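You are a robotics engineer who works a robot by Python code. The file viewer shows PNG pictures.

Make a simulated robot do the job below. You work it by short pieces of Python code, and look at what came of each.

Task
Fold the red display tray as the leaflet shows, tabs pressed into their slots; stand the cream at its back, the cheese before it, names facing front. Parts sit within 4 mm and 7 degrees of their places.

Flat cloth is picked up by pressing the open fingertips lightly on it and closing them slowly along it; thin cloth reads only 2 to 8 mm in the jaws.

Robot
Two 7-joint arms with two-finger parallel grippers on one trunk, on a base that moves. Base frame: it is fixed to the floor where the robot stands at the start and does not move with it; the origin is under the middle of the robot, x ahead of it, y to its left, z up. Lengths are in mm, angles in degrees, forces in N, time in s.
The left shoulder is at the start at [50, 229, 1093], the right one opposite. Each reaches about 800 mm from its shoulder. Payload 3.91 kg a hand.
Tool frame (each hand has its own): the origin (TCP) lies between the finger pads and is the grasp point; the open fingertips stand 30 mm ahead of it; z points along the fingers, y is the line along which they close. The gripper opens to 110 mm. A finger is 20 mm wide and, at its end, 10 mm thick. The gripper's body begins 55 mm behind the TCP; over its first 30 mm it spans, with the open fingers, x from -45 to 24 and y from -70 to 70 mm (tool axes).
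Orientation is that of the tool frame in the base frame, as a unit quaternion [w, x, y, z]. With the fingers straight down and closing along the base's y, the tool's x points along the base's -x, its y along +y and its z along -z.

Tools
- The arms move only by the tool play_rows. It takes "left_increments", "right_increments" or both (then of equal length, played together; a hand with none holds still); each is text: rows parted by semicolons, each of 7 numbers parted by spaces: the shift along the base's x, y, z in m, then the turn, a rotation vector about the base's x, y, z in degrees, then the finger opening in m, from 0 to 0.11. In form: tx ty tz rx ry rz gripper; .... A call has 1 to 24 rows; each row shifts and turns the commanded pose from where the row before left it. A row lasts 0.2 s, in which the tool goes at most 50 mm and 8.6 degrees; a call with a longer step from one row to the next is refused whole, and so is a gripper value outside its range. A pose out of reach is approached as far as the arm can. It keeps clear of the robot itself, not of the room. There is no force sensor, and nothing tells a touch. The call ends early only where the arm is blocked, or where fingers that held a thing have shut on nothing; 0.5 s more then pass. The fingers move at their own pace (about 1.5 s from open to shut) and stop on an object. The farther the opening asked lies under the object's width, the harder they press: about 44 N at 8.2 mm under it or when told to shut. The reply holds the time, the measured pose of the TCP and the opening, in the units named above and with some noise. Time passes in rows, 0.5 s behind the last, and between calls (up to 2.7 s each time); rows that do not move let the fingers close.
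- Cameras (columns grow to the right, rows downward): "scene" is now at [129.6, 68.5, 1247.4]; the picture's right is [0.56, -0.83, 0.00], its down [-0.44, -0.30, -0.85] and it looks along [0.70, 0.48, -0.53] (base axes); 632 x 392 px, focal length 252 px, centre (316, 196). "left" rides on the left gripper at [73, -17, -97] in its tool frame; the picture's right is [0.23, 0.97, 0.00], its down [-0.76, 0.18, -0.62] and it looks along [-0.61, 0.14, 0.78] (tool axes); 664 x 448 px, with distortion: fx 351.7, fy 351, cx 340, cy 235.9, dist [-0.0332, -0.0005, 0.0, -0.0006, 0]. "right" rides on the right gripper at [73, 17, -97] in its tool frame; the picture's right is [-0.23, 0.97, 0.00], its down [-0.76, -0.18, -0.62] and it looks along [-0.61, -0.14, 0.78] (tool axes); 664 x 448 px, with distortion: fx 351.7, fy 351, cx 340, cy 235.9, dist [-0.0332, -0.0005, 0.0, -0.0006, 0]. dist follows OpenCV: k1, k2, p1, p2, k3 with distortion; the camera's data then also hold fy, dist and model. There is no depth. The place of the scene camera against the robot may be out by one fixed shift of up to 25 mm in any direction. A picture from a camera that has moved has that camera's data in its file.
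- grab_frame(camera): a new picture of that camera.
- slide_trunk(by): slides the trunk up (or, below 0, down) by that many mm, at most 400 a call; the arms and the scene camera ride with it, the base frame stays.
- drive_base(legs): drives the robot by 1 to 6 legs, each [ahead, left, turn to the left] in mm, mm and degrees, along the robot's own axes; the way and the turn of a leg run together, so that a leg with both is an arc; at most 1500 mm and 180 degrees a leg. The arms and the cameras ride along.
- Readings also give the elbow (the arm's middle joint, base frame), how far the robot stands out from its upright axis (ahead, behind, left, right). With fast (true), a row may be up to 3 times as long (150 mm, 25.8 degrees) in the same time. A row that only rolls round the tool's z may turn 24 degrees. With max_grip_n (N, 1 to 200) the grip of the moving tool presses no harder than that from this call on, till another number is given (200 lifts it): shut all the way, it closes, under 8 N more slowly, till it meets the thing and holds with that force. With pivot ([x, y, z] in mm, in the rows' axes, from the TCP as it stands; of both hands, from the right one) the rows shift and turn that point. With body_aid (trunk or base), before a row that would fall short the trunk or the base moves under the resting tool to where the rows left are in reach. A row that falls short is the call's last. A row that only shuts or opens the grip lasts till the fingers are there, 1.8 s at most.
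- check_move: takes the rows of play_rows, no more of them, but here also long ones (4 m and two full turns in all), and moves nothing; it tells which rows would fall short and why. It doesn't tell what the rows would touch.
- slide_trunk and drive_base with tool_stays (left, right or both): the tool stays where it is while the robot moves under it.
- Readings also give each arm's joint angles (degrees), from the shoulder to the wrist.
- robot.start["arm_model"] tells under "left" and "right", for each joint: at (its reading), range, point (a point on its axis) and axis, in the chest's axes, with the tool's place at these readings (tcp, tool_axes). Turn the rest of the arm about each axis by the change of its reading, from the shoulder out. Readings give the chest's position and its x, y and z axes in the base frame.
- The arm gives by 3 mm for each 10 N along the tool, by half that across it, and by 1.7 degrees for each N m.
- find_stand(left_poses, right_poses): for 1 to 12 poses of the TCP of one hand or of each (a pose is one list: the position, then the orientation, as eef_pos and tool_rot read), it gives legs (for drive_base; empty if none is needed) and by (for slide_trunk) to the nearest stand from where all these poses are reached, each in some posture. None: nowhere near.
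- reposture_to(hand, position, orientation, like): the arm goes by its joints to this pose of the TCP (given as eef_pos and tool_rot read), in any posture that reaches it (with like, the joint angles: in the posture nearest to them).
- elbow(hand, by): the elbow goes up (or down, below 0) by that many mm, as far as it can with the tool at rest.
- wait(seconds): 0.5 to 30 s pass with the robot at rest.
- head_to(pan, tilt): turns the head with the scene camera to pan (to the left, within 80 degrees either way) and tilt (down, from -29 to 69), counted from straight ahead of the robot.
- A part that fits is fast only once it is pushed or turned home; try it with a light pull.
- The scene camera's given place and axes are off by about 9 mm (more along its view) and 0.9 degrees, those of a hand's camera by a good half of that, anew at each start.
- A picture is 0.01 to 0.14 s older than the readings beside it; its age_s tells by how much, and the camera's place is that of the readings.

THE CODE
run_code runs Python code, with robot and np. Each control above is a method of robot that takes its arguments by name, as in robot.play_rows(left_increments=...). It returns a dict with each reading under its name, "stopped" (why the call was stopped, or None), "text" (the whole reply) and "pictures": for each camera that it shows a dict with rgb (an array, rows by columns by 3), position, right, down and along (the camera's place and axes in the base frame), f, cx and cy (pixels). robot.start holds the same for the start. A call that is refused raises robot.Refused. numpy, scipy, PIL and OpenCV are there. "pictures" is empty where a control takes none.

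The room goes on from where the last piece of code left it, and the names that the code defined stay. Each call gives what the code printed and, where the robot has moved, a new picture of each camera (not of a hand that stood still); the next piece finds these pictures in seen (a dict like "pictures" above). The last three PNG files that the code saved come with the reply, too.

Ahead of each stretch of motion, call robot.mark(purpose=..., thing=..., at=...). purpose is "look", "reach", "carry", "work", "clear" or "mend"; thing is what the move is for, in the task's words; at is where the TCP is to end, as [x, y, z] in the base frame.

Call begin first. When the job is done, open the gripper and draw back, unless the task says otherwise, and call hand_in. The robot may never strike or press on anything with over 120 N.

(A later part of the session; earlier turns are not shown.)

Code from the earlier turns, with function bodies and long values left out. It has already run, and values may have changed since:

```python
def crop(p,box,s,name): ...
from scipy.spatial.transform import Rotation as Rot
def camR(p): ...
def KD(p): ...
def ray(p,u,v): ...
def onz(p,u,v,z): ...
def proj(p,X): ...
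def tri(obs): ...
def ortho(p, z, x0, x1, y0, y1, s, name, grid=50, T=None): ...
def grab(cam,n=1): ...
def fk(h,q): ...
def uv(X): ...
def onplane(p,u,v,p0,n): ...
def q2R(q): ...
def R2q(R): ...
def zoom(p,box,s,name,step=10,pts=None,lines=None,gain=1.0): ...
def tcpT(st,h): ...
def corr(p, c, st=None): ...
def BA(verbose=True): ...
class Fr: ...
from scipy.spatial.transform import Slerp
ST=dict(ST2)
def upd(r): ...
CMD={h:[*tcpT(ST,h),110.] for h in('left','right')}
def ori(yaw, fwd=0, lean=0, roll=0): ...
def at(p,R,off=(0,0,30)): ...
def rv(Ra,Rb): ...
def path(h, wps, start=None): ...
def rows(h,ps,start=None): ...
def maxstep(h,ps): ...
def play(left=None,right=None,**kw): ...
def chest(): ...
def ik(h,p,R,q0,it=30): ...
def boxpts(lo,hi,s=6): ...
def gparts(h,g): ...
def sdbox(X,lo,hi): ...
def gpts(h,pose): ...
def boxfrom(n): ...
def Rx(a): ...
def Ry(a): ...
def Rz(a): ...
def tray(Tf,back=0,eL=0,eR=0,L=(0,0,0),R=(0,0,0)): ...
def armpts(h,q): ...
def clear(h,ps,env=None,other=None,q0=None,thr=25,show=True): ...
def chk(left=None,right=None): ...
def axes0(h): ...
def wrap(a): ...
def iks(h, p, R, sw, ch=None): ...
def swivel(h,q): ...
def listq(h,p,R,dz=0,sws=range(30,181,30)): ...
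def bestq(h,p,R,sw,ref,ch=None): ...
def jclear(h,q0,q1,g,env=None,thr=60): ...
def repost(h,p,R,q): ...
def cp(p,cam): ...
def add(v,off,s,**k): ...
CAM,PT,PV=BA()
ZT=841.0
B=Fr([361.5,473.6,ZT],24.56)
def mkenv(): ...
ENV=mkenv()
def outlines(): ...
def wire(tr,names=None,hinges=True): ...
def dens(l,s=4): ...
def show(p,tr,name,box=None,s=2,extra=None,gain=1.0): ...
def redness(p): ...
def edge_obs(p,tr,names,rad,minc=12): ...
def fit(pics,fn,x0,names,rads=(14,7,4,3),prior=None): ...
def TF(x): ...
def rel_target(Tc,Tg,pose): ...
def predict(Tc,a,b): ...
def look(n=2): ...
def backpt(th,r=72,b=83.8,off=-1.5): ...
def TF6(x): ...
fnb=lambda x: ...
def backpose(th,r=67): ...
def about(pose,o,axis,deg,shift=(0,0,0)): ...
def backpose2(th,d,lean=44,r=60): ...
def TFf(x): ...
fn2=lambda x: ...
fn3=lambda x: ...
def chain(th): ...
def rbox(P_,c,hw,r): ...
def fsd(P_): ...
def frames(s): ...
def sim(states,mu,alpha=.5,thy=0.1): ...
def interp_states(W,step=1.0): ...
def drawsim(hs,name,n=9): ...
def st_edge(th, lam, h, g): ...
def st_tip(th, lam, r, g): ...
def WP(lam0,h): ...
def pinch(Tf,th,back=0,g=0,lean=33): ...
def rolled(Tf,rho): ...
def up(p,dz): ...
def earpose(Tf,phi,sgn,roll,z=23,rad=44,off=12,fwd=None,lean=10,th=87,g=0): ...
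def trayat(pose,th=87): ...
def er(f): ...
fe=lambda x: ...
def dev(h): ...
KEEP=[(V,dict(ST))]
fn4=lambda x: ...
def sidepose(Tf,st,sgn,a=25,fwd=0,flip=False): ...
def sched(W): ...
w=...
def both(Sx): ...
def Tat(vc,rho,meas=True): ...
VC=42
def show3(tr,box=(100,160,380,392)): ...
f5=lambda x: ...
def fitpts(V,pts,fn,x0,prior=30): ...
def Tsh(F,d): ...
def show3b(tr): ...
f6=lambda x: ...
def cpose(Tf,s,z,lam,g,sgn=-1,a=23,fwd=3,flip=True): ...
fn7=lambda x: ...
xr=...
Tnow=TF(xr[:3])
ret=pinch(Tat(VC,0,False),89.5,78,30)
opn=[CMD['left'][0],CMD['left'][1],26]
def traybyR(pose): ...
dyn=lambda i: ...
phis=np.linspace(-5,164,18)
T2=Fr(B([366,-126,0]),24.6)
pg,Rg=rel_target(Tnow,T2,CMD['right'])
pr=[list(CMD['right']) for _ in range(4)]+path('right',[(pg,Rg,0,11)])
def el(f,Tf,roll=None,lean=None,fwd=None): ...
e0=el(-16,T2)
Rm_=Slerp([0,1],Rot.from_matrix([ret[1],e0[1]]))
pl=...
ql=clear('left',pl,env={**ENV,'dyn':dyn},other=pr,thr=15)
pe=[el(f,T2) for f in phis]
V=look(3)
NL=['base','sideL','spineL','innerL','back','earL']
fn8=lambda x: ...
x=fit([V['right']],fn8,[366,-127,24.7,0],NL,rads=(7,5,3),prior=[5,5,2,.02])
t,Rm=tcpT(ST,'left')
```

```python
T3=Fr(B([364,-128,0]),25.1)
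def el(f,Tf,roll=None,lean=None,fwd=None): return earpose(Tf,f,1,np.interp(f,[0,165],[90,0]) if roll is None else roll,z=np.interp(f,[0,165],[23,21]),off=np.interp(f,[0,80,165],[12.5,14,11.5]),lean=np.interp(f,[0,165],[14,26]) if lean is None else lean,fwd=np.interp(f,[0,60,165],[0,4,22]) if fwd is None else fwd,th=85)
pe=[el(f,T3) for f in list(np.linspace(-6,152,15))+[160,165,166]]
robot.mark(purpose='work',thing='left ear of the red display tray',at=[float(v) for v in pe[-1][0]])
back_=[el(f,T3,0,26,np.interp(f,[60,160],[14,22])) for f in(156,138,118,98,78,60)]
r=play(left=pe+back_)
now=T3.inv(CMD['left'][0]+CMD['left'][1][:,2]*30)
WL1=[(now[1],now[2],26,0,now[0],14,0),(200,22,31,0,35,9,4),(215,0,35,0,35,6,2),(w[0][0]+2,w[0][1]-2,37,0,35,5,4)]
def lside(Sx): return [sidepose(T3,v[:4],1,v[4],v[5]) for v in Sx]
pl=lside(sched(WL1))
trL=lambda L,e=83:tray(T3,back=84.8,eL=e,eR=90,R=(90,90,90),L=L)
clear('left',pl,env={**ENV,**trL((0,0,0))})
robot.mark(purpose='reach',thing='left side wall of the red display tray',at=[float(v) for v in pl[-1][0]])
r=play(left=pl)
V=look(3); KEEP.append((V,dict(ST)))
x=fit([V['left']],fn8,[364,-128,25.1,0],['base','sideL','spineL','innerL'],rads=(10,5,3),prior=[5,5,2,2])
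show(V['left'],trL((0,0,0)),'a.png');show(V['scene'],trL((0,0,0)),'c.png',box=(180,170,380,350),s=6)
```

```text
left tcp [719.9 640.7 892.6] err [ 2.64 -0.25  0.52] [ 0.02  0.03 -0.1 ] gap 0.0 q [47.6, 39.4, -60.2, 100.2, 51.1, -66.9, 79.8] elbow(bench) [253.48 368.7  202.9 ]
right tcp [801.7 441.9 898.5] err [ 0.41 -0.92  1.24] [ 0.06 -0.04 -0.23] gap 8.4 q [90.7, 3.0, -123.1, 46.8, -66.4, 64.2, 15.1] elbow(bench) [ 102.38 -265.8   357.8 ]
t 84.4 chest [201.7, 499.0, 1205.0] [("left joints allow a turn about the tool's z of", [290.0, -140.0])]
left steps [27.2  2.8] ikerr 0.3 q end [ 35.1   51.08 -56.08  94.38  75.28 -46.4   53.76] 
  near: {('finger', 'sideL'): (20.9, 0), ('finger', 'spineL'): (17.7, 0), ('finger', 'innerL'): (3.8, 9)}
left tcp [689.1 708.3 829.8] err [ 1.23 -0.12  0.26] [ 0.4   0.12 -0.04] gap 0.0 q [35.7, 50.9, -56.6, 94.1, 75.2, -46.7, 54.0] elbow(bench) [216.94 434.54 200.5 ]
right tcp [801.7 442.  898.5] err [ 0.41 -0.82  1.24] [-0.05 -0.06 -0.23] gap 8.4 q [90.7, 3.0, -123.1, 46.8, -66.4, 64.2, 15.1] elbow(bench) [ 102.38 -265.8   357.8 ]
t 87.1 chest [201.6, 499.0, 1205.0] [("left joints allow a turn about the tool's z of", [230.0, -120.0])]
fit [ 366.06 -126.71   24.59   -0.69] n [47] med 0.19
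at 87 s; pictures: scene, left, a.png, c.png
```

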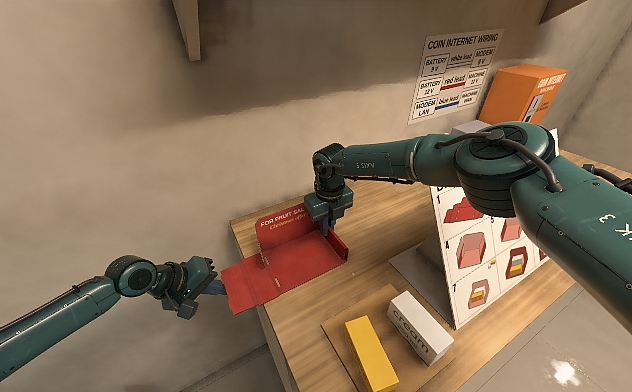

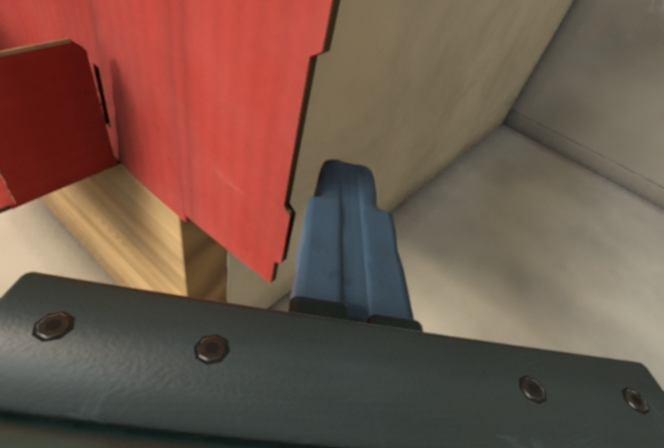

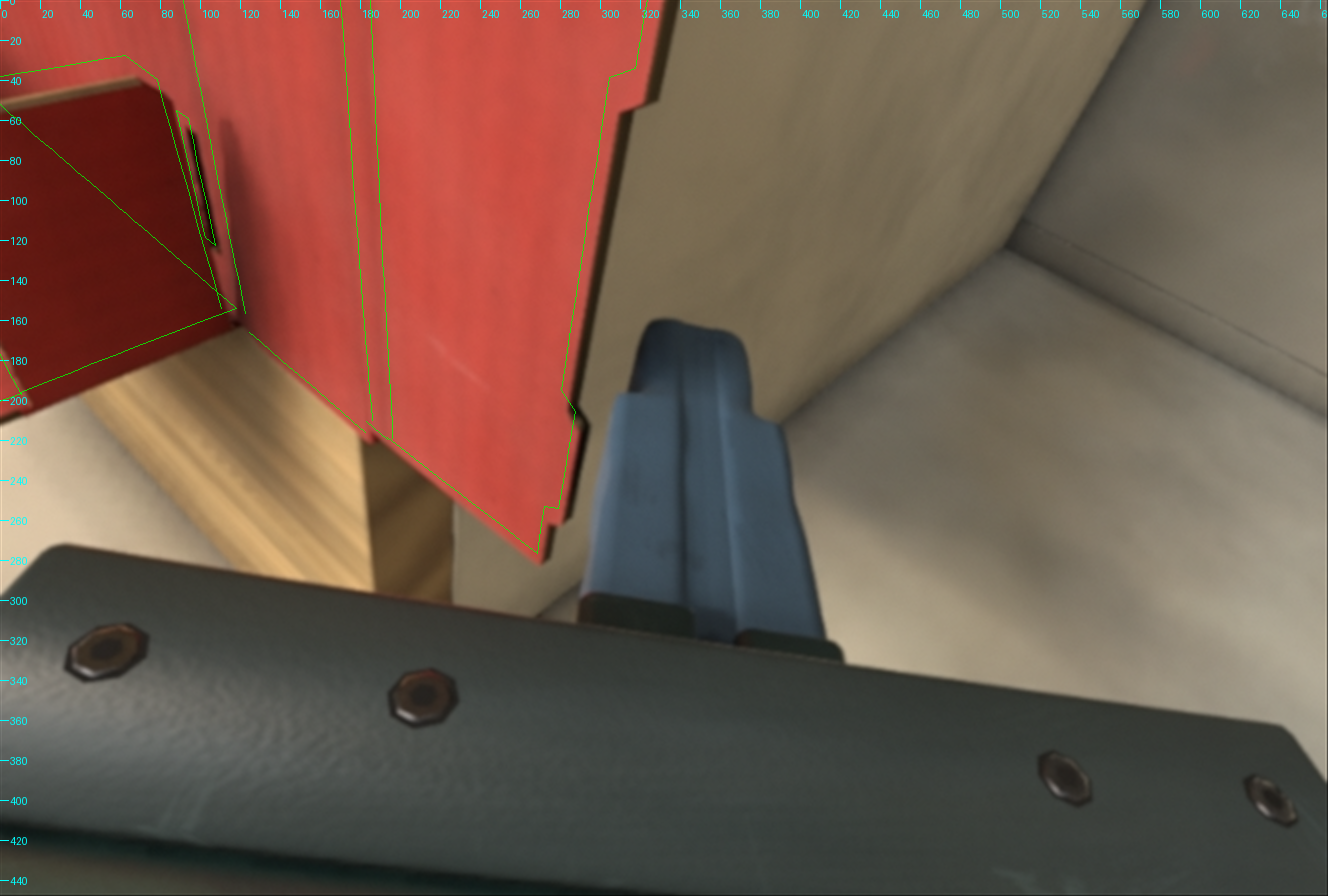

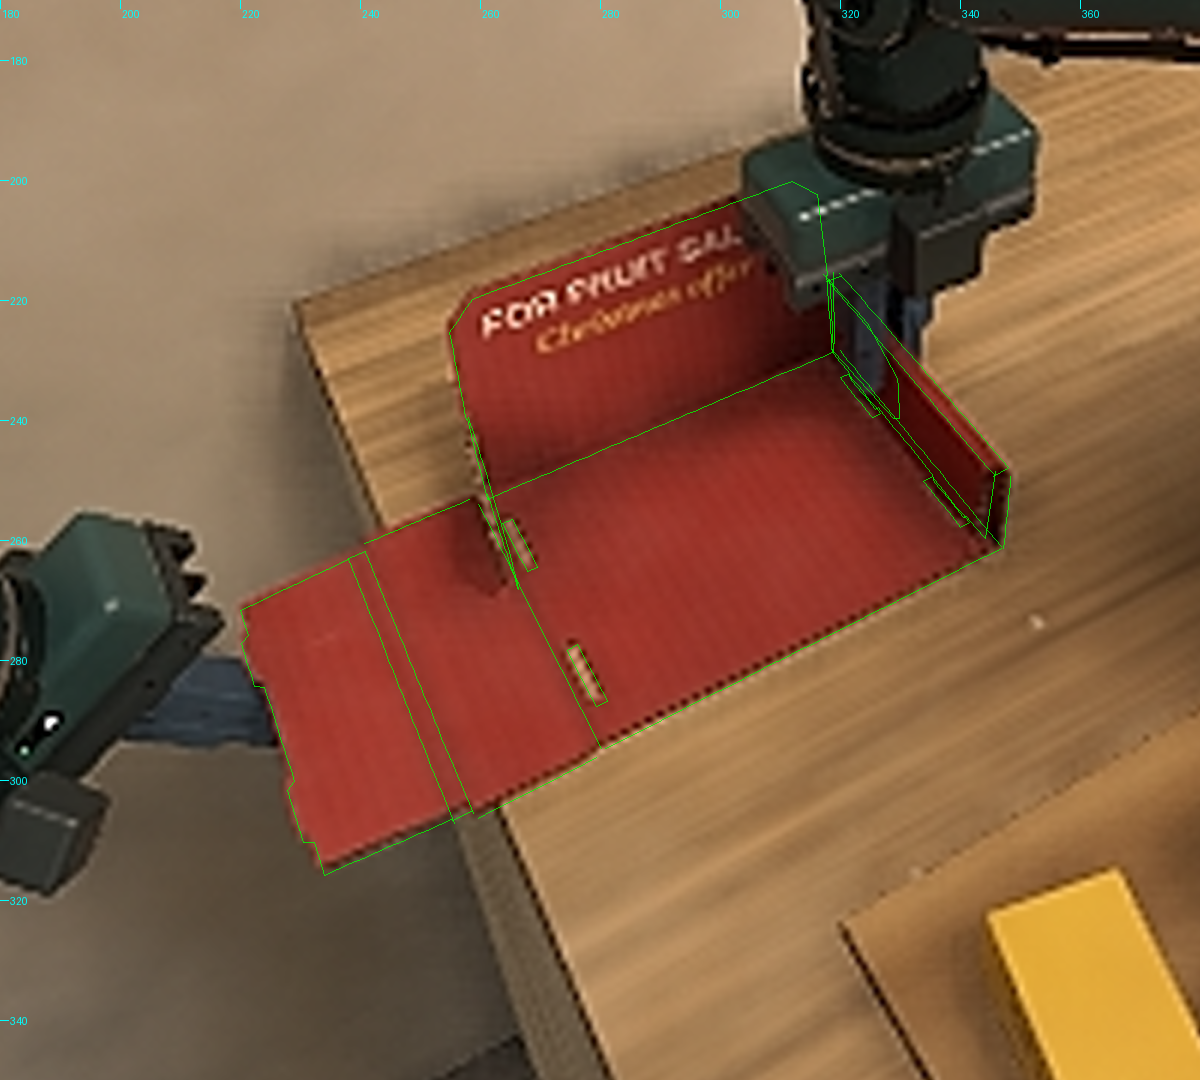

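```python
T3=Fr(B([364.8,-127.6,0]),24.9)
WL2=[WL1[-1][:-1]+(0,),(*w[1],35,5,3),(*w[2][:2],36,0,35,5,2),(*w[3][:2],30,0,35,5,2),(*w[4],35,5,2),(*st_tip((58,14,10),17,16,24),31,5,3),(*st_tip((78,11,8),18,21,45),26,5,3),(88,80,20,48,22,5,3),(78,80,21,48,22,5,2),(67,73,23,48,22,5,2),(59,63,25,48,22,5,2),(56,54,25,45,22,5,2)]
Sx=sched(WL2); Sx[9,3]=12; Sx[10,3]=17
pl=lside(Sx); print(len(pl))
clear('left',pl,env={**ENV,'back':trL((0,0,0))['back']},thr=35)
robot.mark(purpose='work',thing='left side wall of the red display tray',at=[float(v) for v in cpose(T3,86,26,0,0,1,22,5,False)[0]])
r=play(left=pl[:18])
V=look(2); show(V['left'],trL((92,9,6),90),'b.png',gain=1.3)
if dev('left')[0]<4.5: r=play(left=pl[18:])
V=look(3)
show(V['left'],trL((90,80,10),90),'a.png',gain=1.3);show(V['scene'],trL((90,80,10),90),'c.png',box=(200,170,380,330),s=7)
```

```text
26
left steps [13.1  5.5] ikerr 0.2 q end [ 54.6   32.46 -62.25  92.68  62.22 -71.89  76.22] 
  near: {('finger', 'bench'): (30.0, 25), ('body', 'back'): (33.7, 25)}
left tcp [714.5 626.7 941.7] err [ 1.44 -0.18  0.82] [ 0.39 -0.01 -0.15] gap 47.6 q [58.3, 36.1, -62.1, 97.0, 65.1, -79.8, 77.5] elbow(bench) [279.45 340.12 234.1 ]
right tcp [801.4 440.  898.7] err [ 0.11 -2.82  1.44] [0.23 0.23 0.14] gap 8.5 q [90.7, 3.3, -122.8, 46.9, -66.2, 64.2, 14.4] elbow(bench) [ 102.1  -266.66  359.4 ]
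t 91.1 chest [201.7, 499.0, 1204.7] [("left joints allow a turn about the tool's z of", [250.0, -150.0])]
left tcp [727.7 598.3 915.5] err [1.27 0.22 2.92] [-0.2  -0.18 -0.16] gap 44.6 q [54.9, 32.4, -62.0, 92.7, 62.4, -72.1, 76.1] elbow(bench) [273.16 324.42 215.5 ]
right tcp [801.7 442.  897.1] err [ 0.41 -0.82 -0.16] [-0.28 -0.11 -0.01] gap 8.4 q [90.7, 3.0, -123.2, 46.9, -66.6, 64.1, 15.1] elbow(bench) [ 100.04 -264.18  353.3 ]
t 93.3 chest [201.5, 498.9, 1204.7] [("left joints allow a turn about the tool's z of", [250.0, -140.0])]
at 94 s; pictures: scene, left, b.png, a.png, c.png
```

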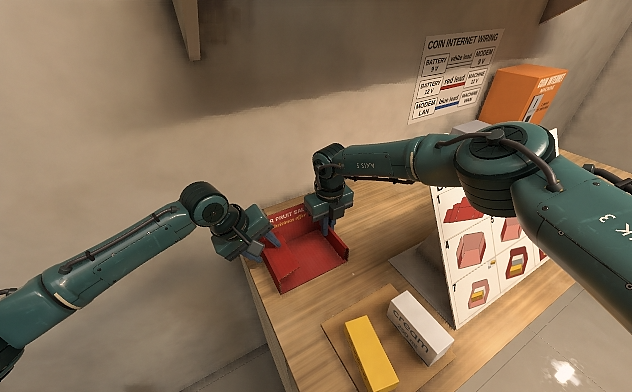

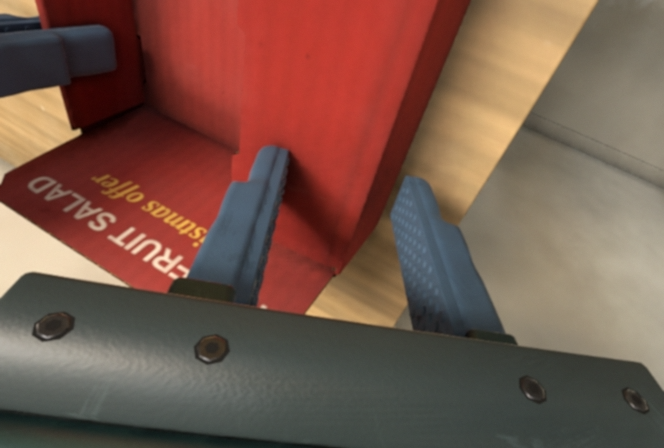

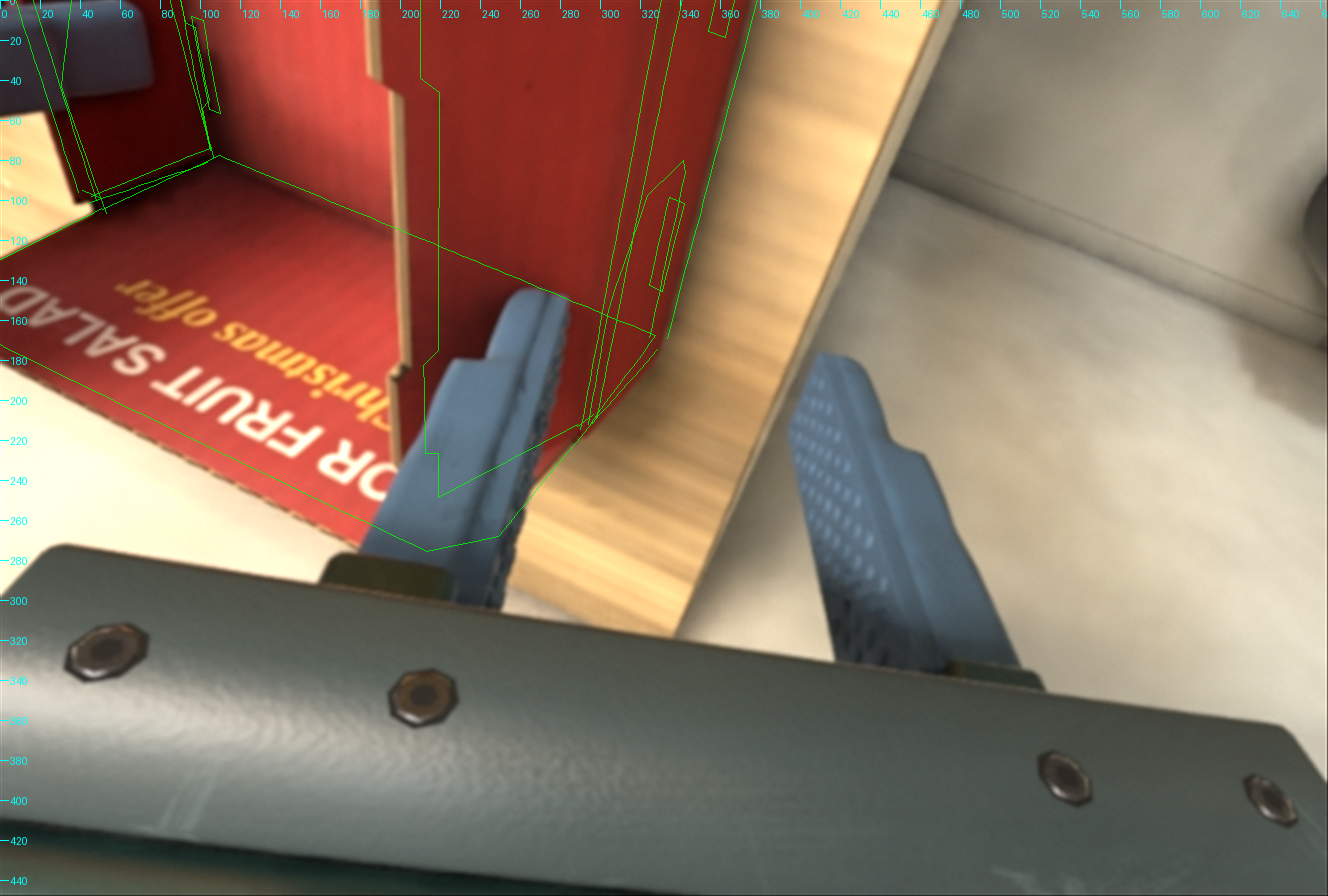

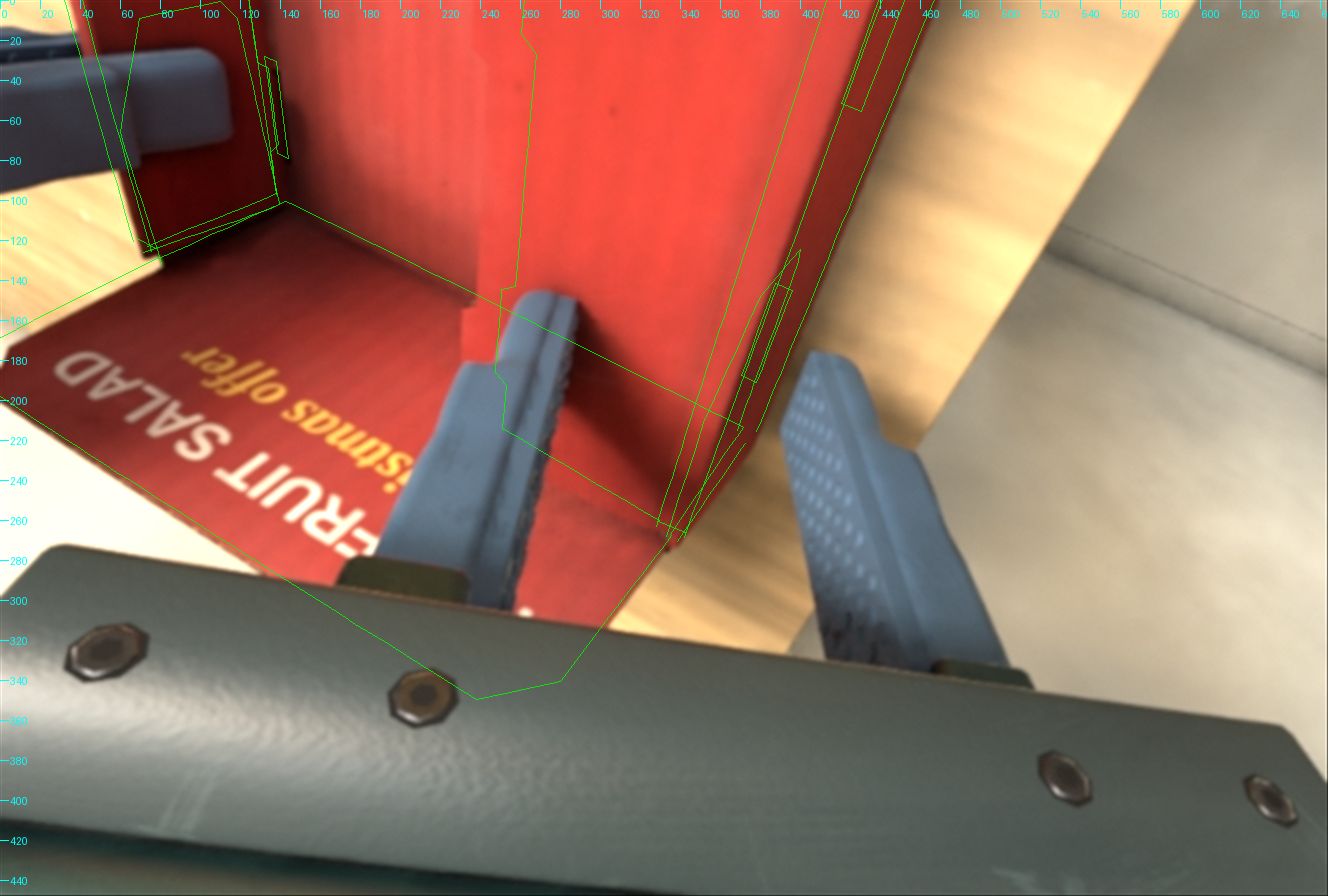

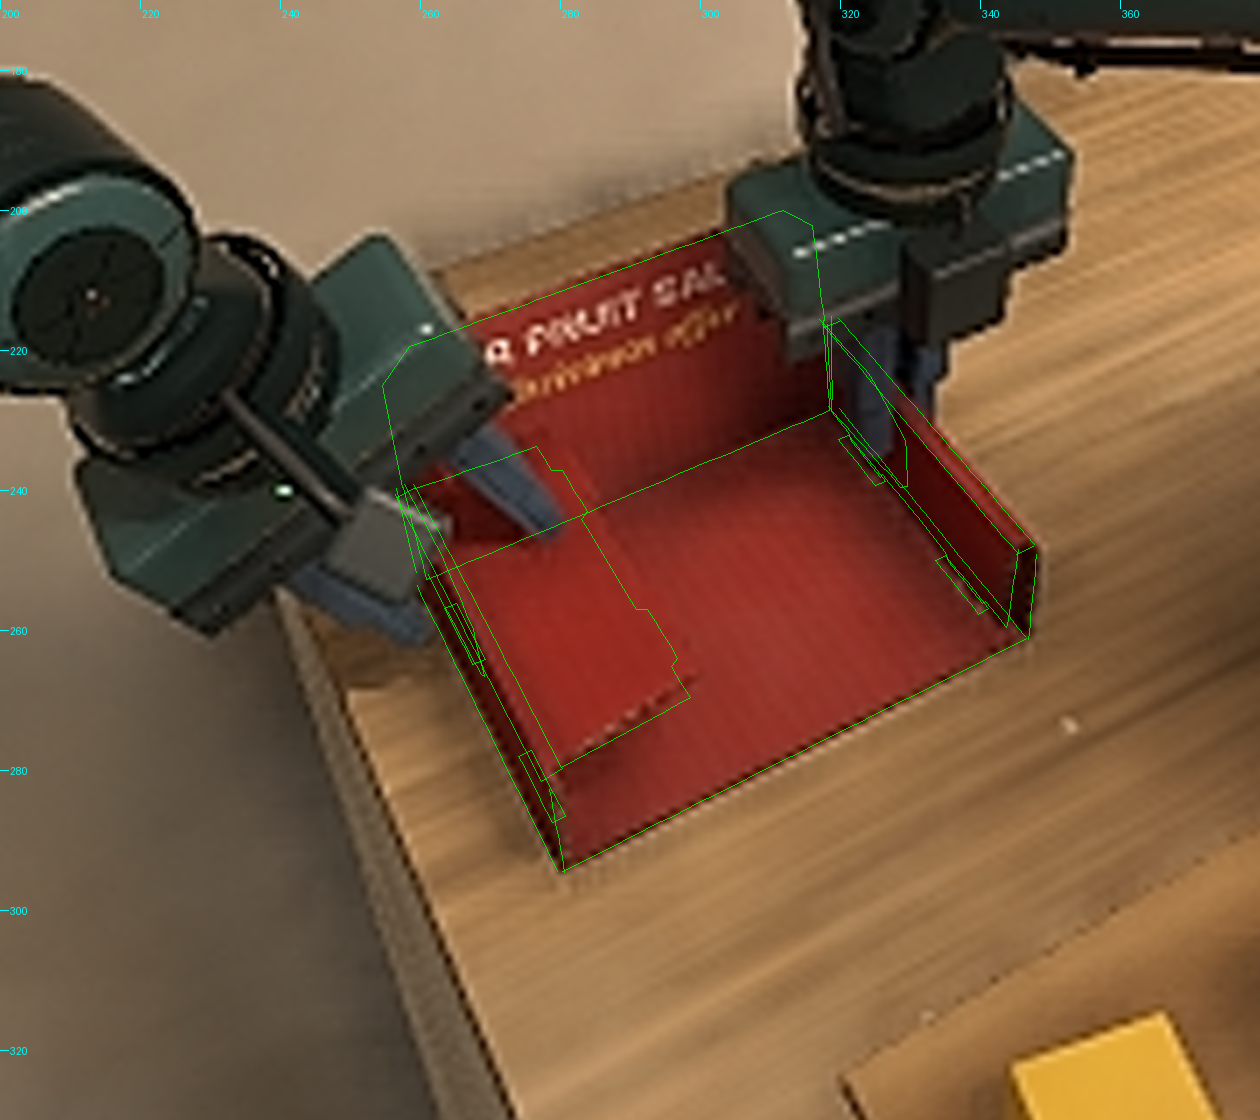

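```python
WL3=[WL2[-1][:-1]+(0,),(56,44,19,39,22,5,2),(61,32,10,32,22,5,3),(68,24,4,24,22,5,3)]
pl=lside(sched(WL3))
cl=lambda s,z,lam,g:cpose(T3,s,z,lam,g,1,22,5,False)
pl+=[cl(81.5,22.5,2,19),cl(82.5,23,2.5,12),cl(83,24,5,4),cl(83.3,25.5,8,4),cl(83.5,26.5,11,4),cl(83.5,26.8,11,4)]
clear('left',pl,env={**ENV,'back':trL((0,0,0))['back']},thr=35)
r=play(left=pl)
if ST['left_finger_gap']<14:
    r=play(left=[cl(84,27,9,0),cl(84.8,27,6.5,0),cl(85.5,26.5,4,0),cl(86,26,1.5,0),cl(86,25.5,0,0)])
V=look(3)
show(V['left'],None,'a.png',gain=1.5);show(V['right'],None,'b.png',gain=1.5,box=(0,150,250,400),s=4);show(V['scene'],None,'c.png',box=(220,170,380,310),s=8,gain=1.3)
```

```text
left steps [3.8 3.1] ikerr 0.3 q end [ 59.71  25.98 -67.91  85.47  59.94 -83.01  77.77] 
  near: {('finger', 'bench'): (20.8, 7), ('body', 'back'): (16.6, 8), ('body', 'other_body'): (27.7, 8)}
left tcp [727.2 597.6 897.4] err [ 0.84 -0.64  0.26] [ 1.17  0.62 -0.02] gap 11.5 q [59.9, 25.1, -67.5, 84.8, 59.4, -84.6, 77.5] elbow(bench) [282.57 280.53 223.3 ]
right tcp [801.1 440.9 899.6] err [-0.19 -1.92  2.34] [-0.28 -0.11 -0.01] gap 8.4 q [90.9, 2.9, -123.2, 46.9, -66.6, 64.3, 15.1] elbow(bench) [ 104.06 -265.25  357.7 ]
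t 96.8 chest [201.4, 498.8, 1204.8] [("left joints allow a turn about the tool's z of", [250.0, -140.0])]
left tcp [728.8 595.1 897.4] err [ 1.09 -0.24  1.01] [-0.12 -0.19 -0.17] gap 8.1 q [64.4, 19.7, -72.2, 78.1, 59.8, -91.7, 77.8] elbow(bench) [285.3  247.29 238.7 ]
right tcp [802.1 442.2 898.3] err [ 0.81 -0.62  1.04] [-0.17 -0.09 -0.12] gap 8.4 q [90.7, 2.9, -123.1, 46.8, -66.5, 64.2, 15.1] elbow(bench) [ 101.11 -262.8   354.6 ]
t 98.1 chest [201.3, 498.7, 1205.0] [("left joints allow a turn about the tool's z of", [250.0, -140.0])]
at 98 s; pictures: scene, left, a.png, b.png, c.png
```

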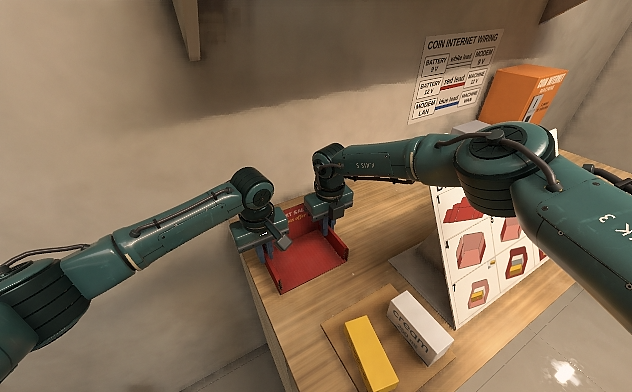

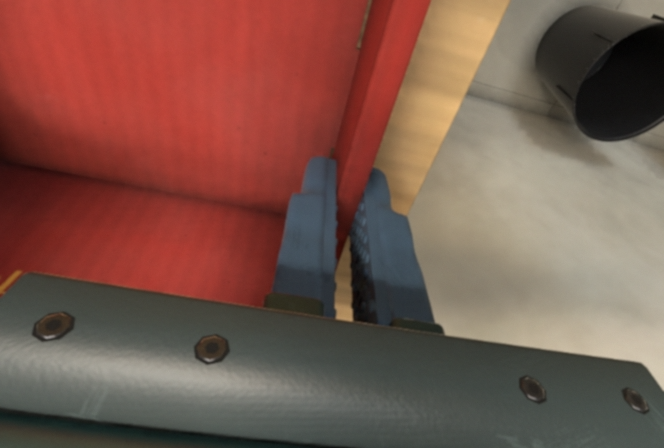

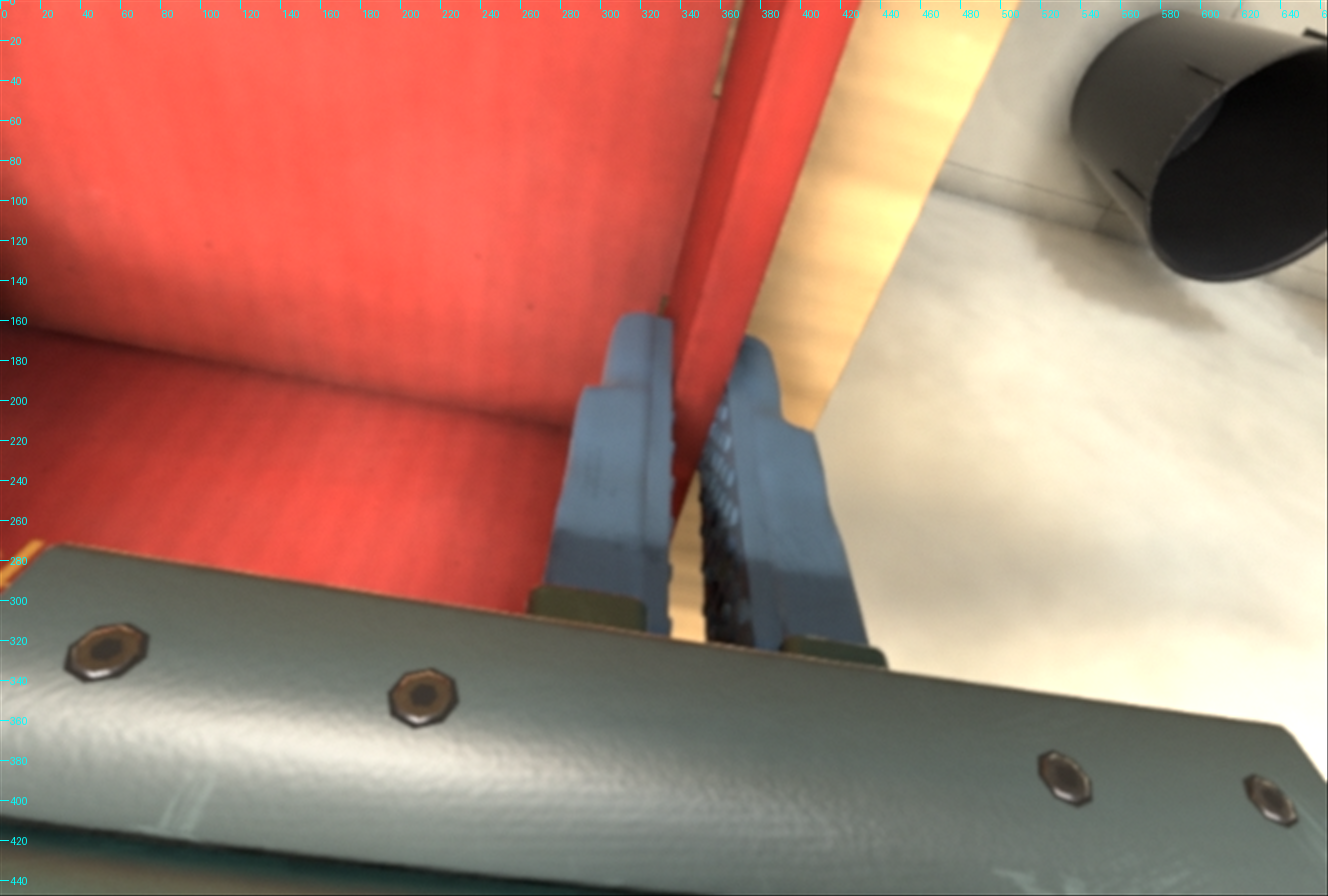

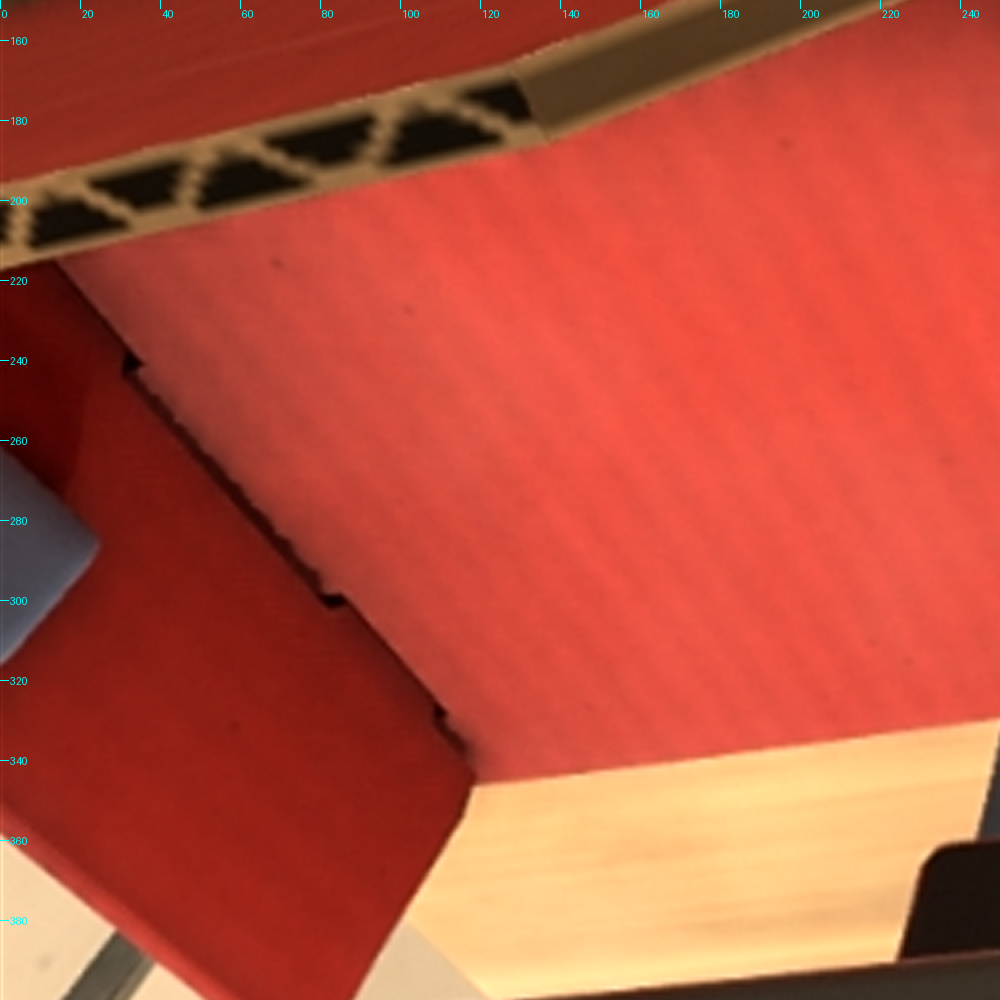

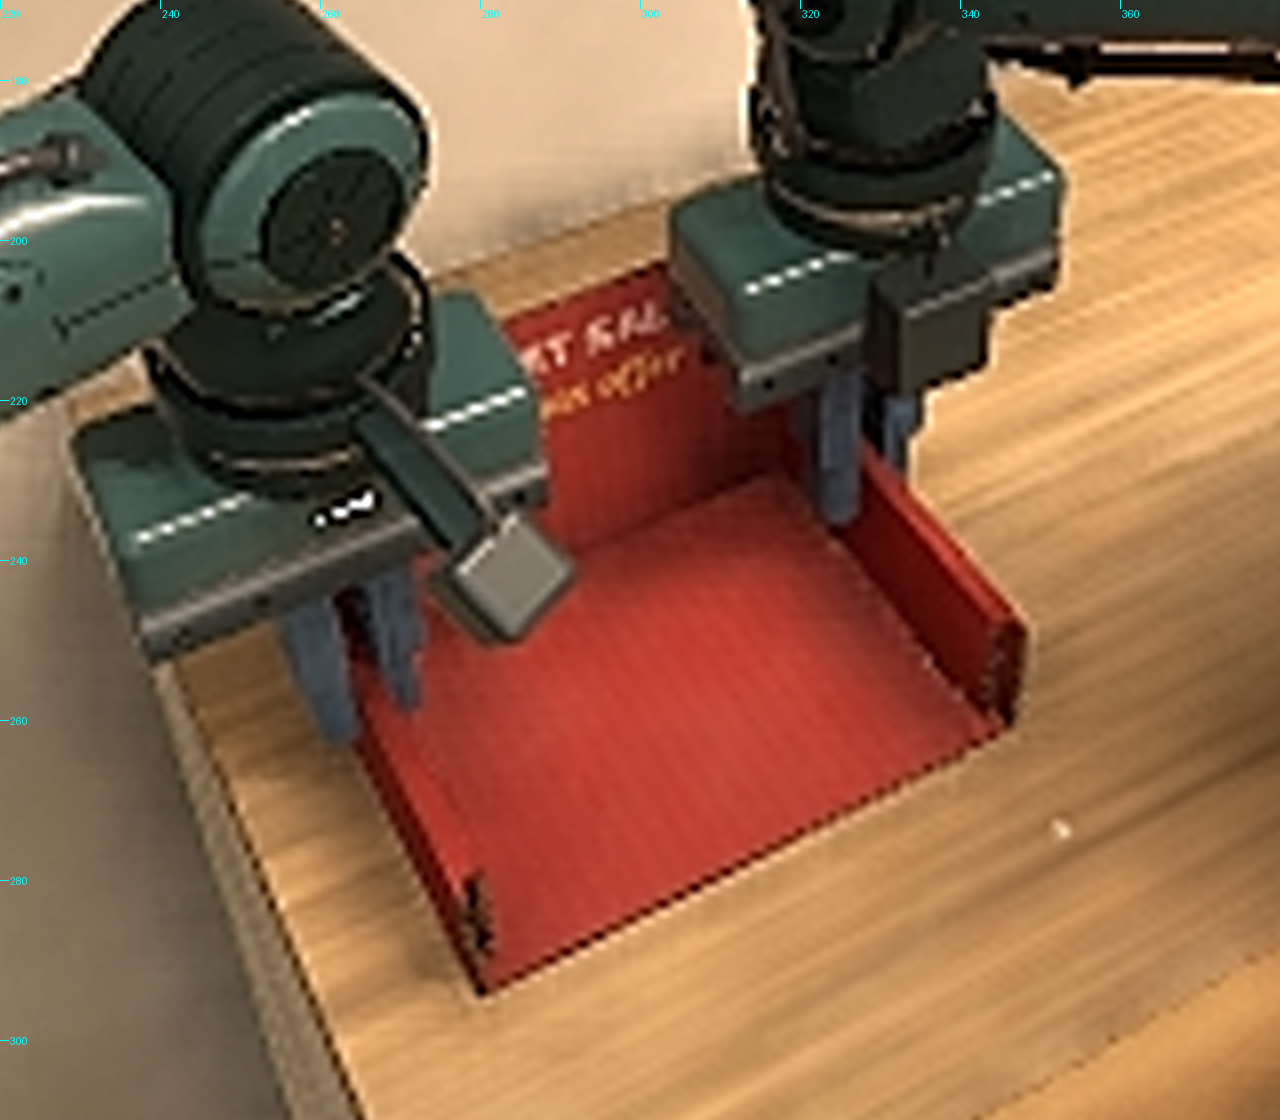

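```python
robot.mark(purpose='work',thing='tabs of the red display tray',at=[float(v) for v in CMD['left'][0]])
l0,r0=list(CMD['left']),list(CMD['right'])
r=play(left=[up(l0,d) for d in(-1.5,-3,-3.5,-3.5,-1.5,0.5)],right=[up(r0,d) for d in(-1.5,-3,-3.5,-3.5,-1.5,0.5)])
Vb=look(2)
r=play(left=[[*CMD['left'][:2],26]],right=[[*CMD['right'][:2],26]])
V=look(3)
show(V['left'],None,'a.png',gain=1.5);show(V['right'],None,'b.png',gain=1.5);show(V['scene'],None,'c.png',box=(220,170,380,310),s=8,gain=1.3)
```

```text
left tcp [728.9 595.  897.4] err [ 1.19 -0.34  0.51] [-0.01 -0.17 -0.03] gap 8.1 q [64.4, 19.6, -72.1, 78.0, 59.7, -91.9, 77.9] elbow(bench) [285.3  247.29 238.7 ]
right tcp [802.3 442.4 898. ] err [ 1.01 -0.42  0.24] [-0.28 -0.11 -0.01] gap 8.4 q [90.7, 2.9, -123.1, 46.8, -66.6, 64.2, 15.1] elbow(bench) [ 101.11 -262.8   354.6 ]
t 99.7 chest [201.4, 498.8, 1204.8] [("left joints allow a turn about the tool's z of", [250.0, -140.0]), ("right joints allow a turn about the tool's z of", [160.0, -190.0])]
left tcp [727.8 594.1 897.6] err [ 0.09 -1.24  0.71] [-0.01 -0.17 -0.03] gap 26.4 q [64.4, 19.5, -72.2, 78.0, 59.6, -91.8, 77.9] elbow(bench) [287.23 247.18 239.8 ]
right tcp [800.7 442.9 898. ] err [-0.59  0.08  0.24] [-0.28 -0.11 -0.01] gap 26.5 q [90.7, 2.7, -123.1, 46.8, -66.6, 64.2, 15.3] elbow(bench) [ 103.56 -264.91  352.8 ]
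t 100.5 chest [201.7, 499.0, 1205.0] [("left joints allow a turn about the tool's z of", [250.0, -140.0]), ("right joints allow a turn about the tool's z of", [160.0, -190.0])]
at 101 s; pictures: scene, right, left, a.png, b.png, c.png
```

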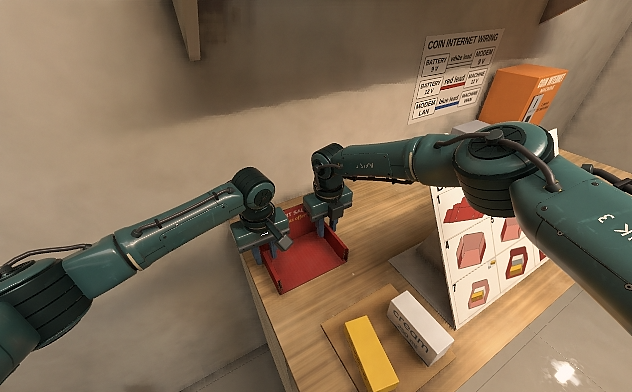

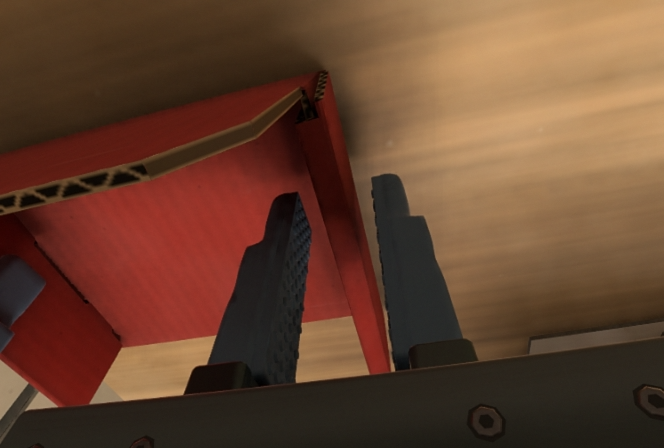

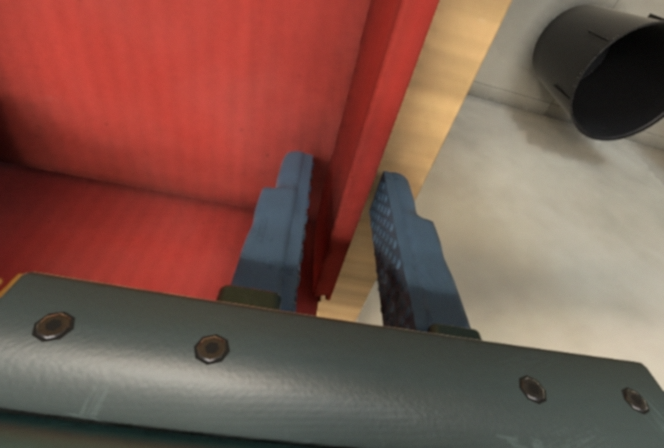

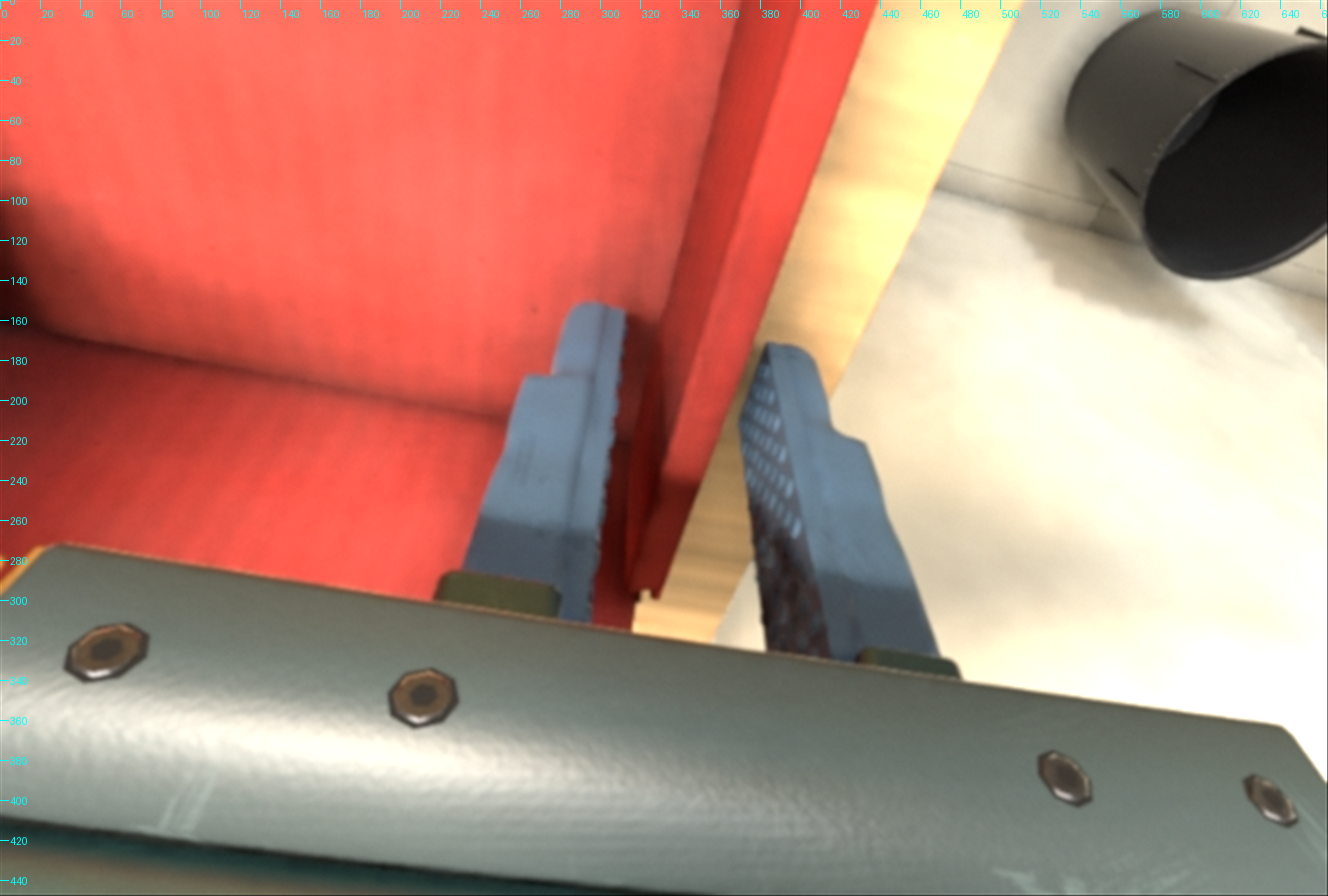

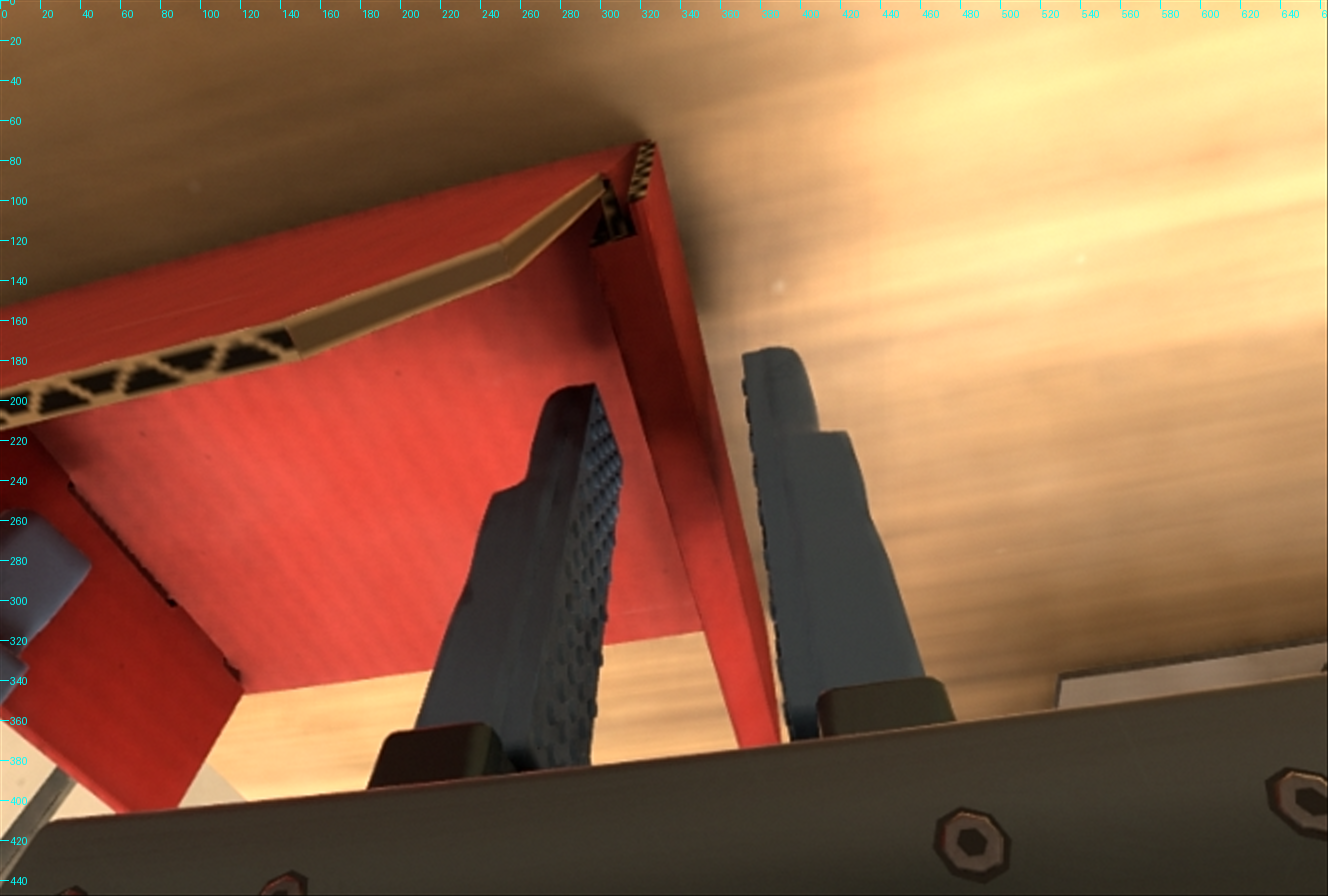

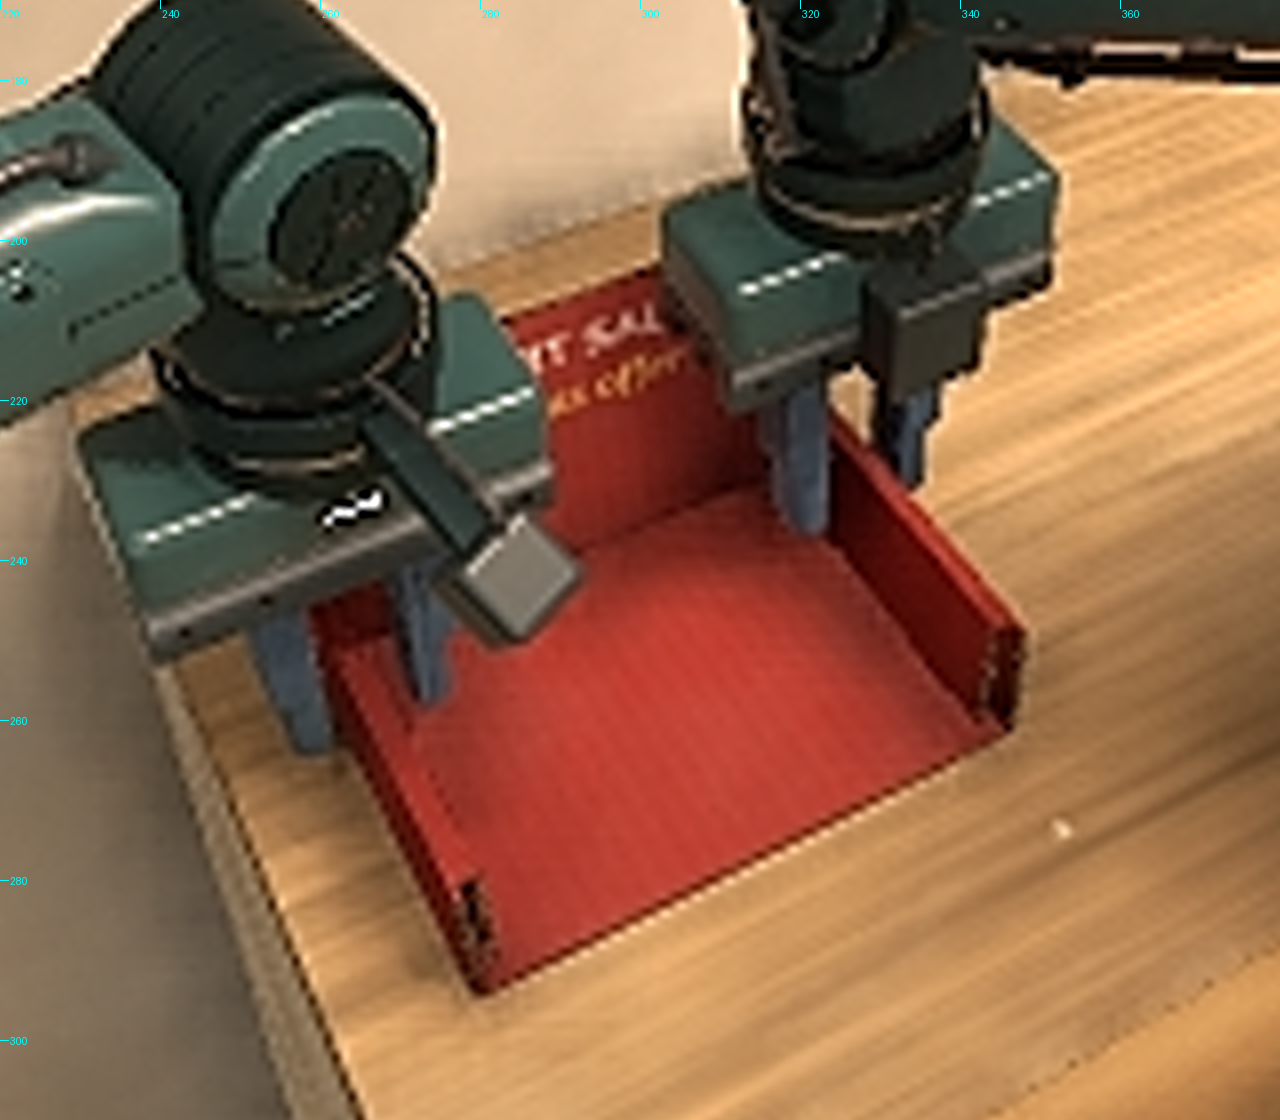

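```python
KEEP.append((V,dict(ST)))
zoom(V['right'],(100,50,400,260),4.5,'a.png',gain=1.8)
zoom(KEEP[2][0]['right'],(100,50,400,260),4.5,'b.png',gain=1.8)
zoom(Vb['right'],(100,50,400,260),4.5,'c.png',gain=1.8)
fn9=lambda x:tray(TF(x),back=x[4],eR=90,eL=90,R=(90,90,90),L=(90,90,90))
for VV in(KEEP[2][0],KEEP[3][0],Vb,V):
    x=fit([VV['scene']],fn9,[365,-127.6,25,0,84],['base','back'],rads=(5,3,3),prior=[2,2,1,.02,5])
```

```text
fit [ 364.65 -127.79   25.23    0.     85.11] n [122] med 0.12
fit [ 365.55 -127.65   24.76    0.     83.41] n [115] med 0.12
fit [ 364.86 -123.76   24.61    0.     83.56] n [85] med 0.26
fit [ 364.7  -127.66   24.94   -0.     83.42] n [63] med 0.11
at 101 s; pictures: a.png, b.png, c.png
```

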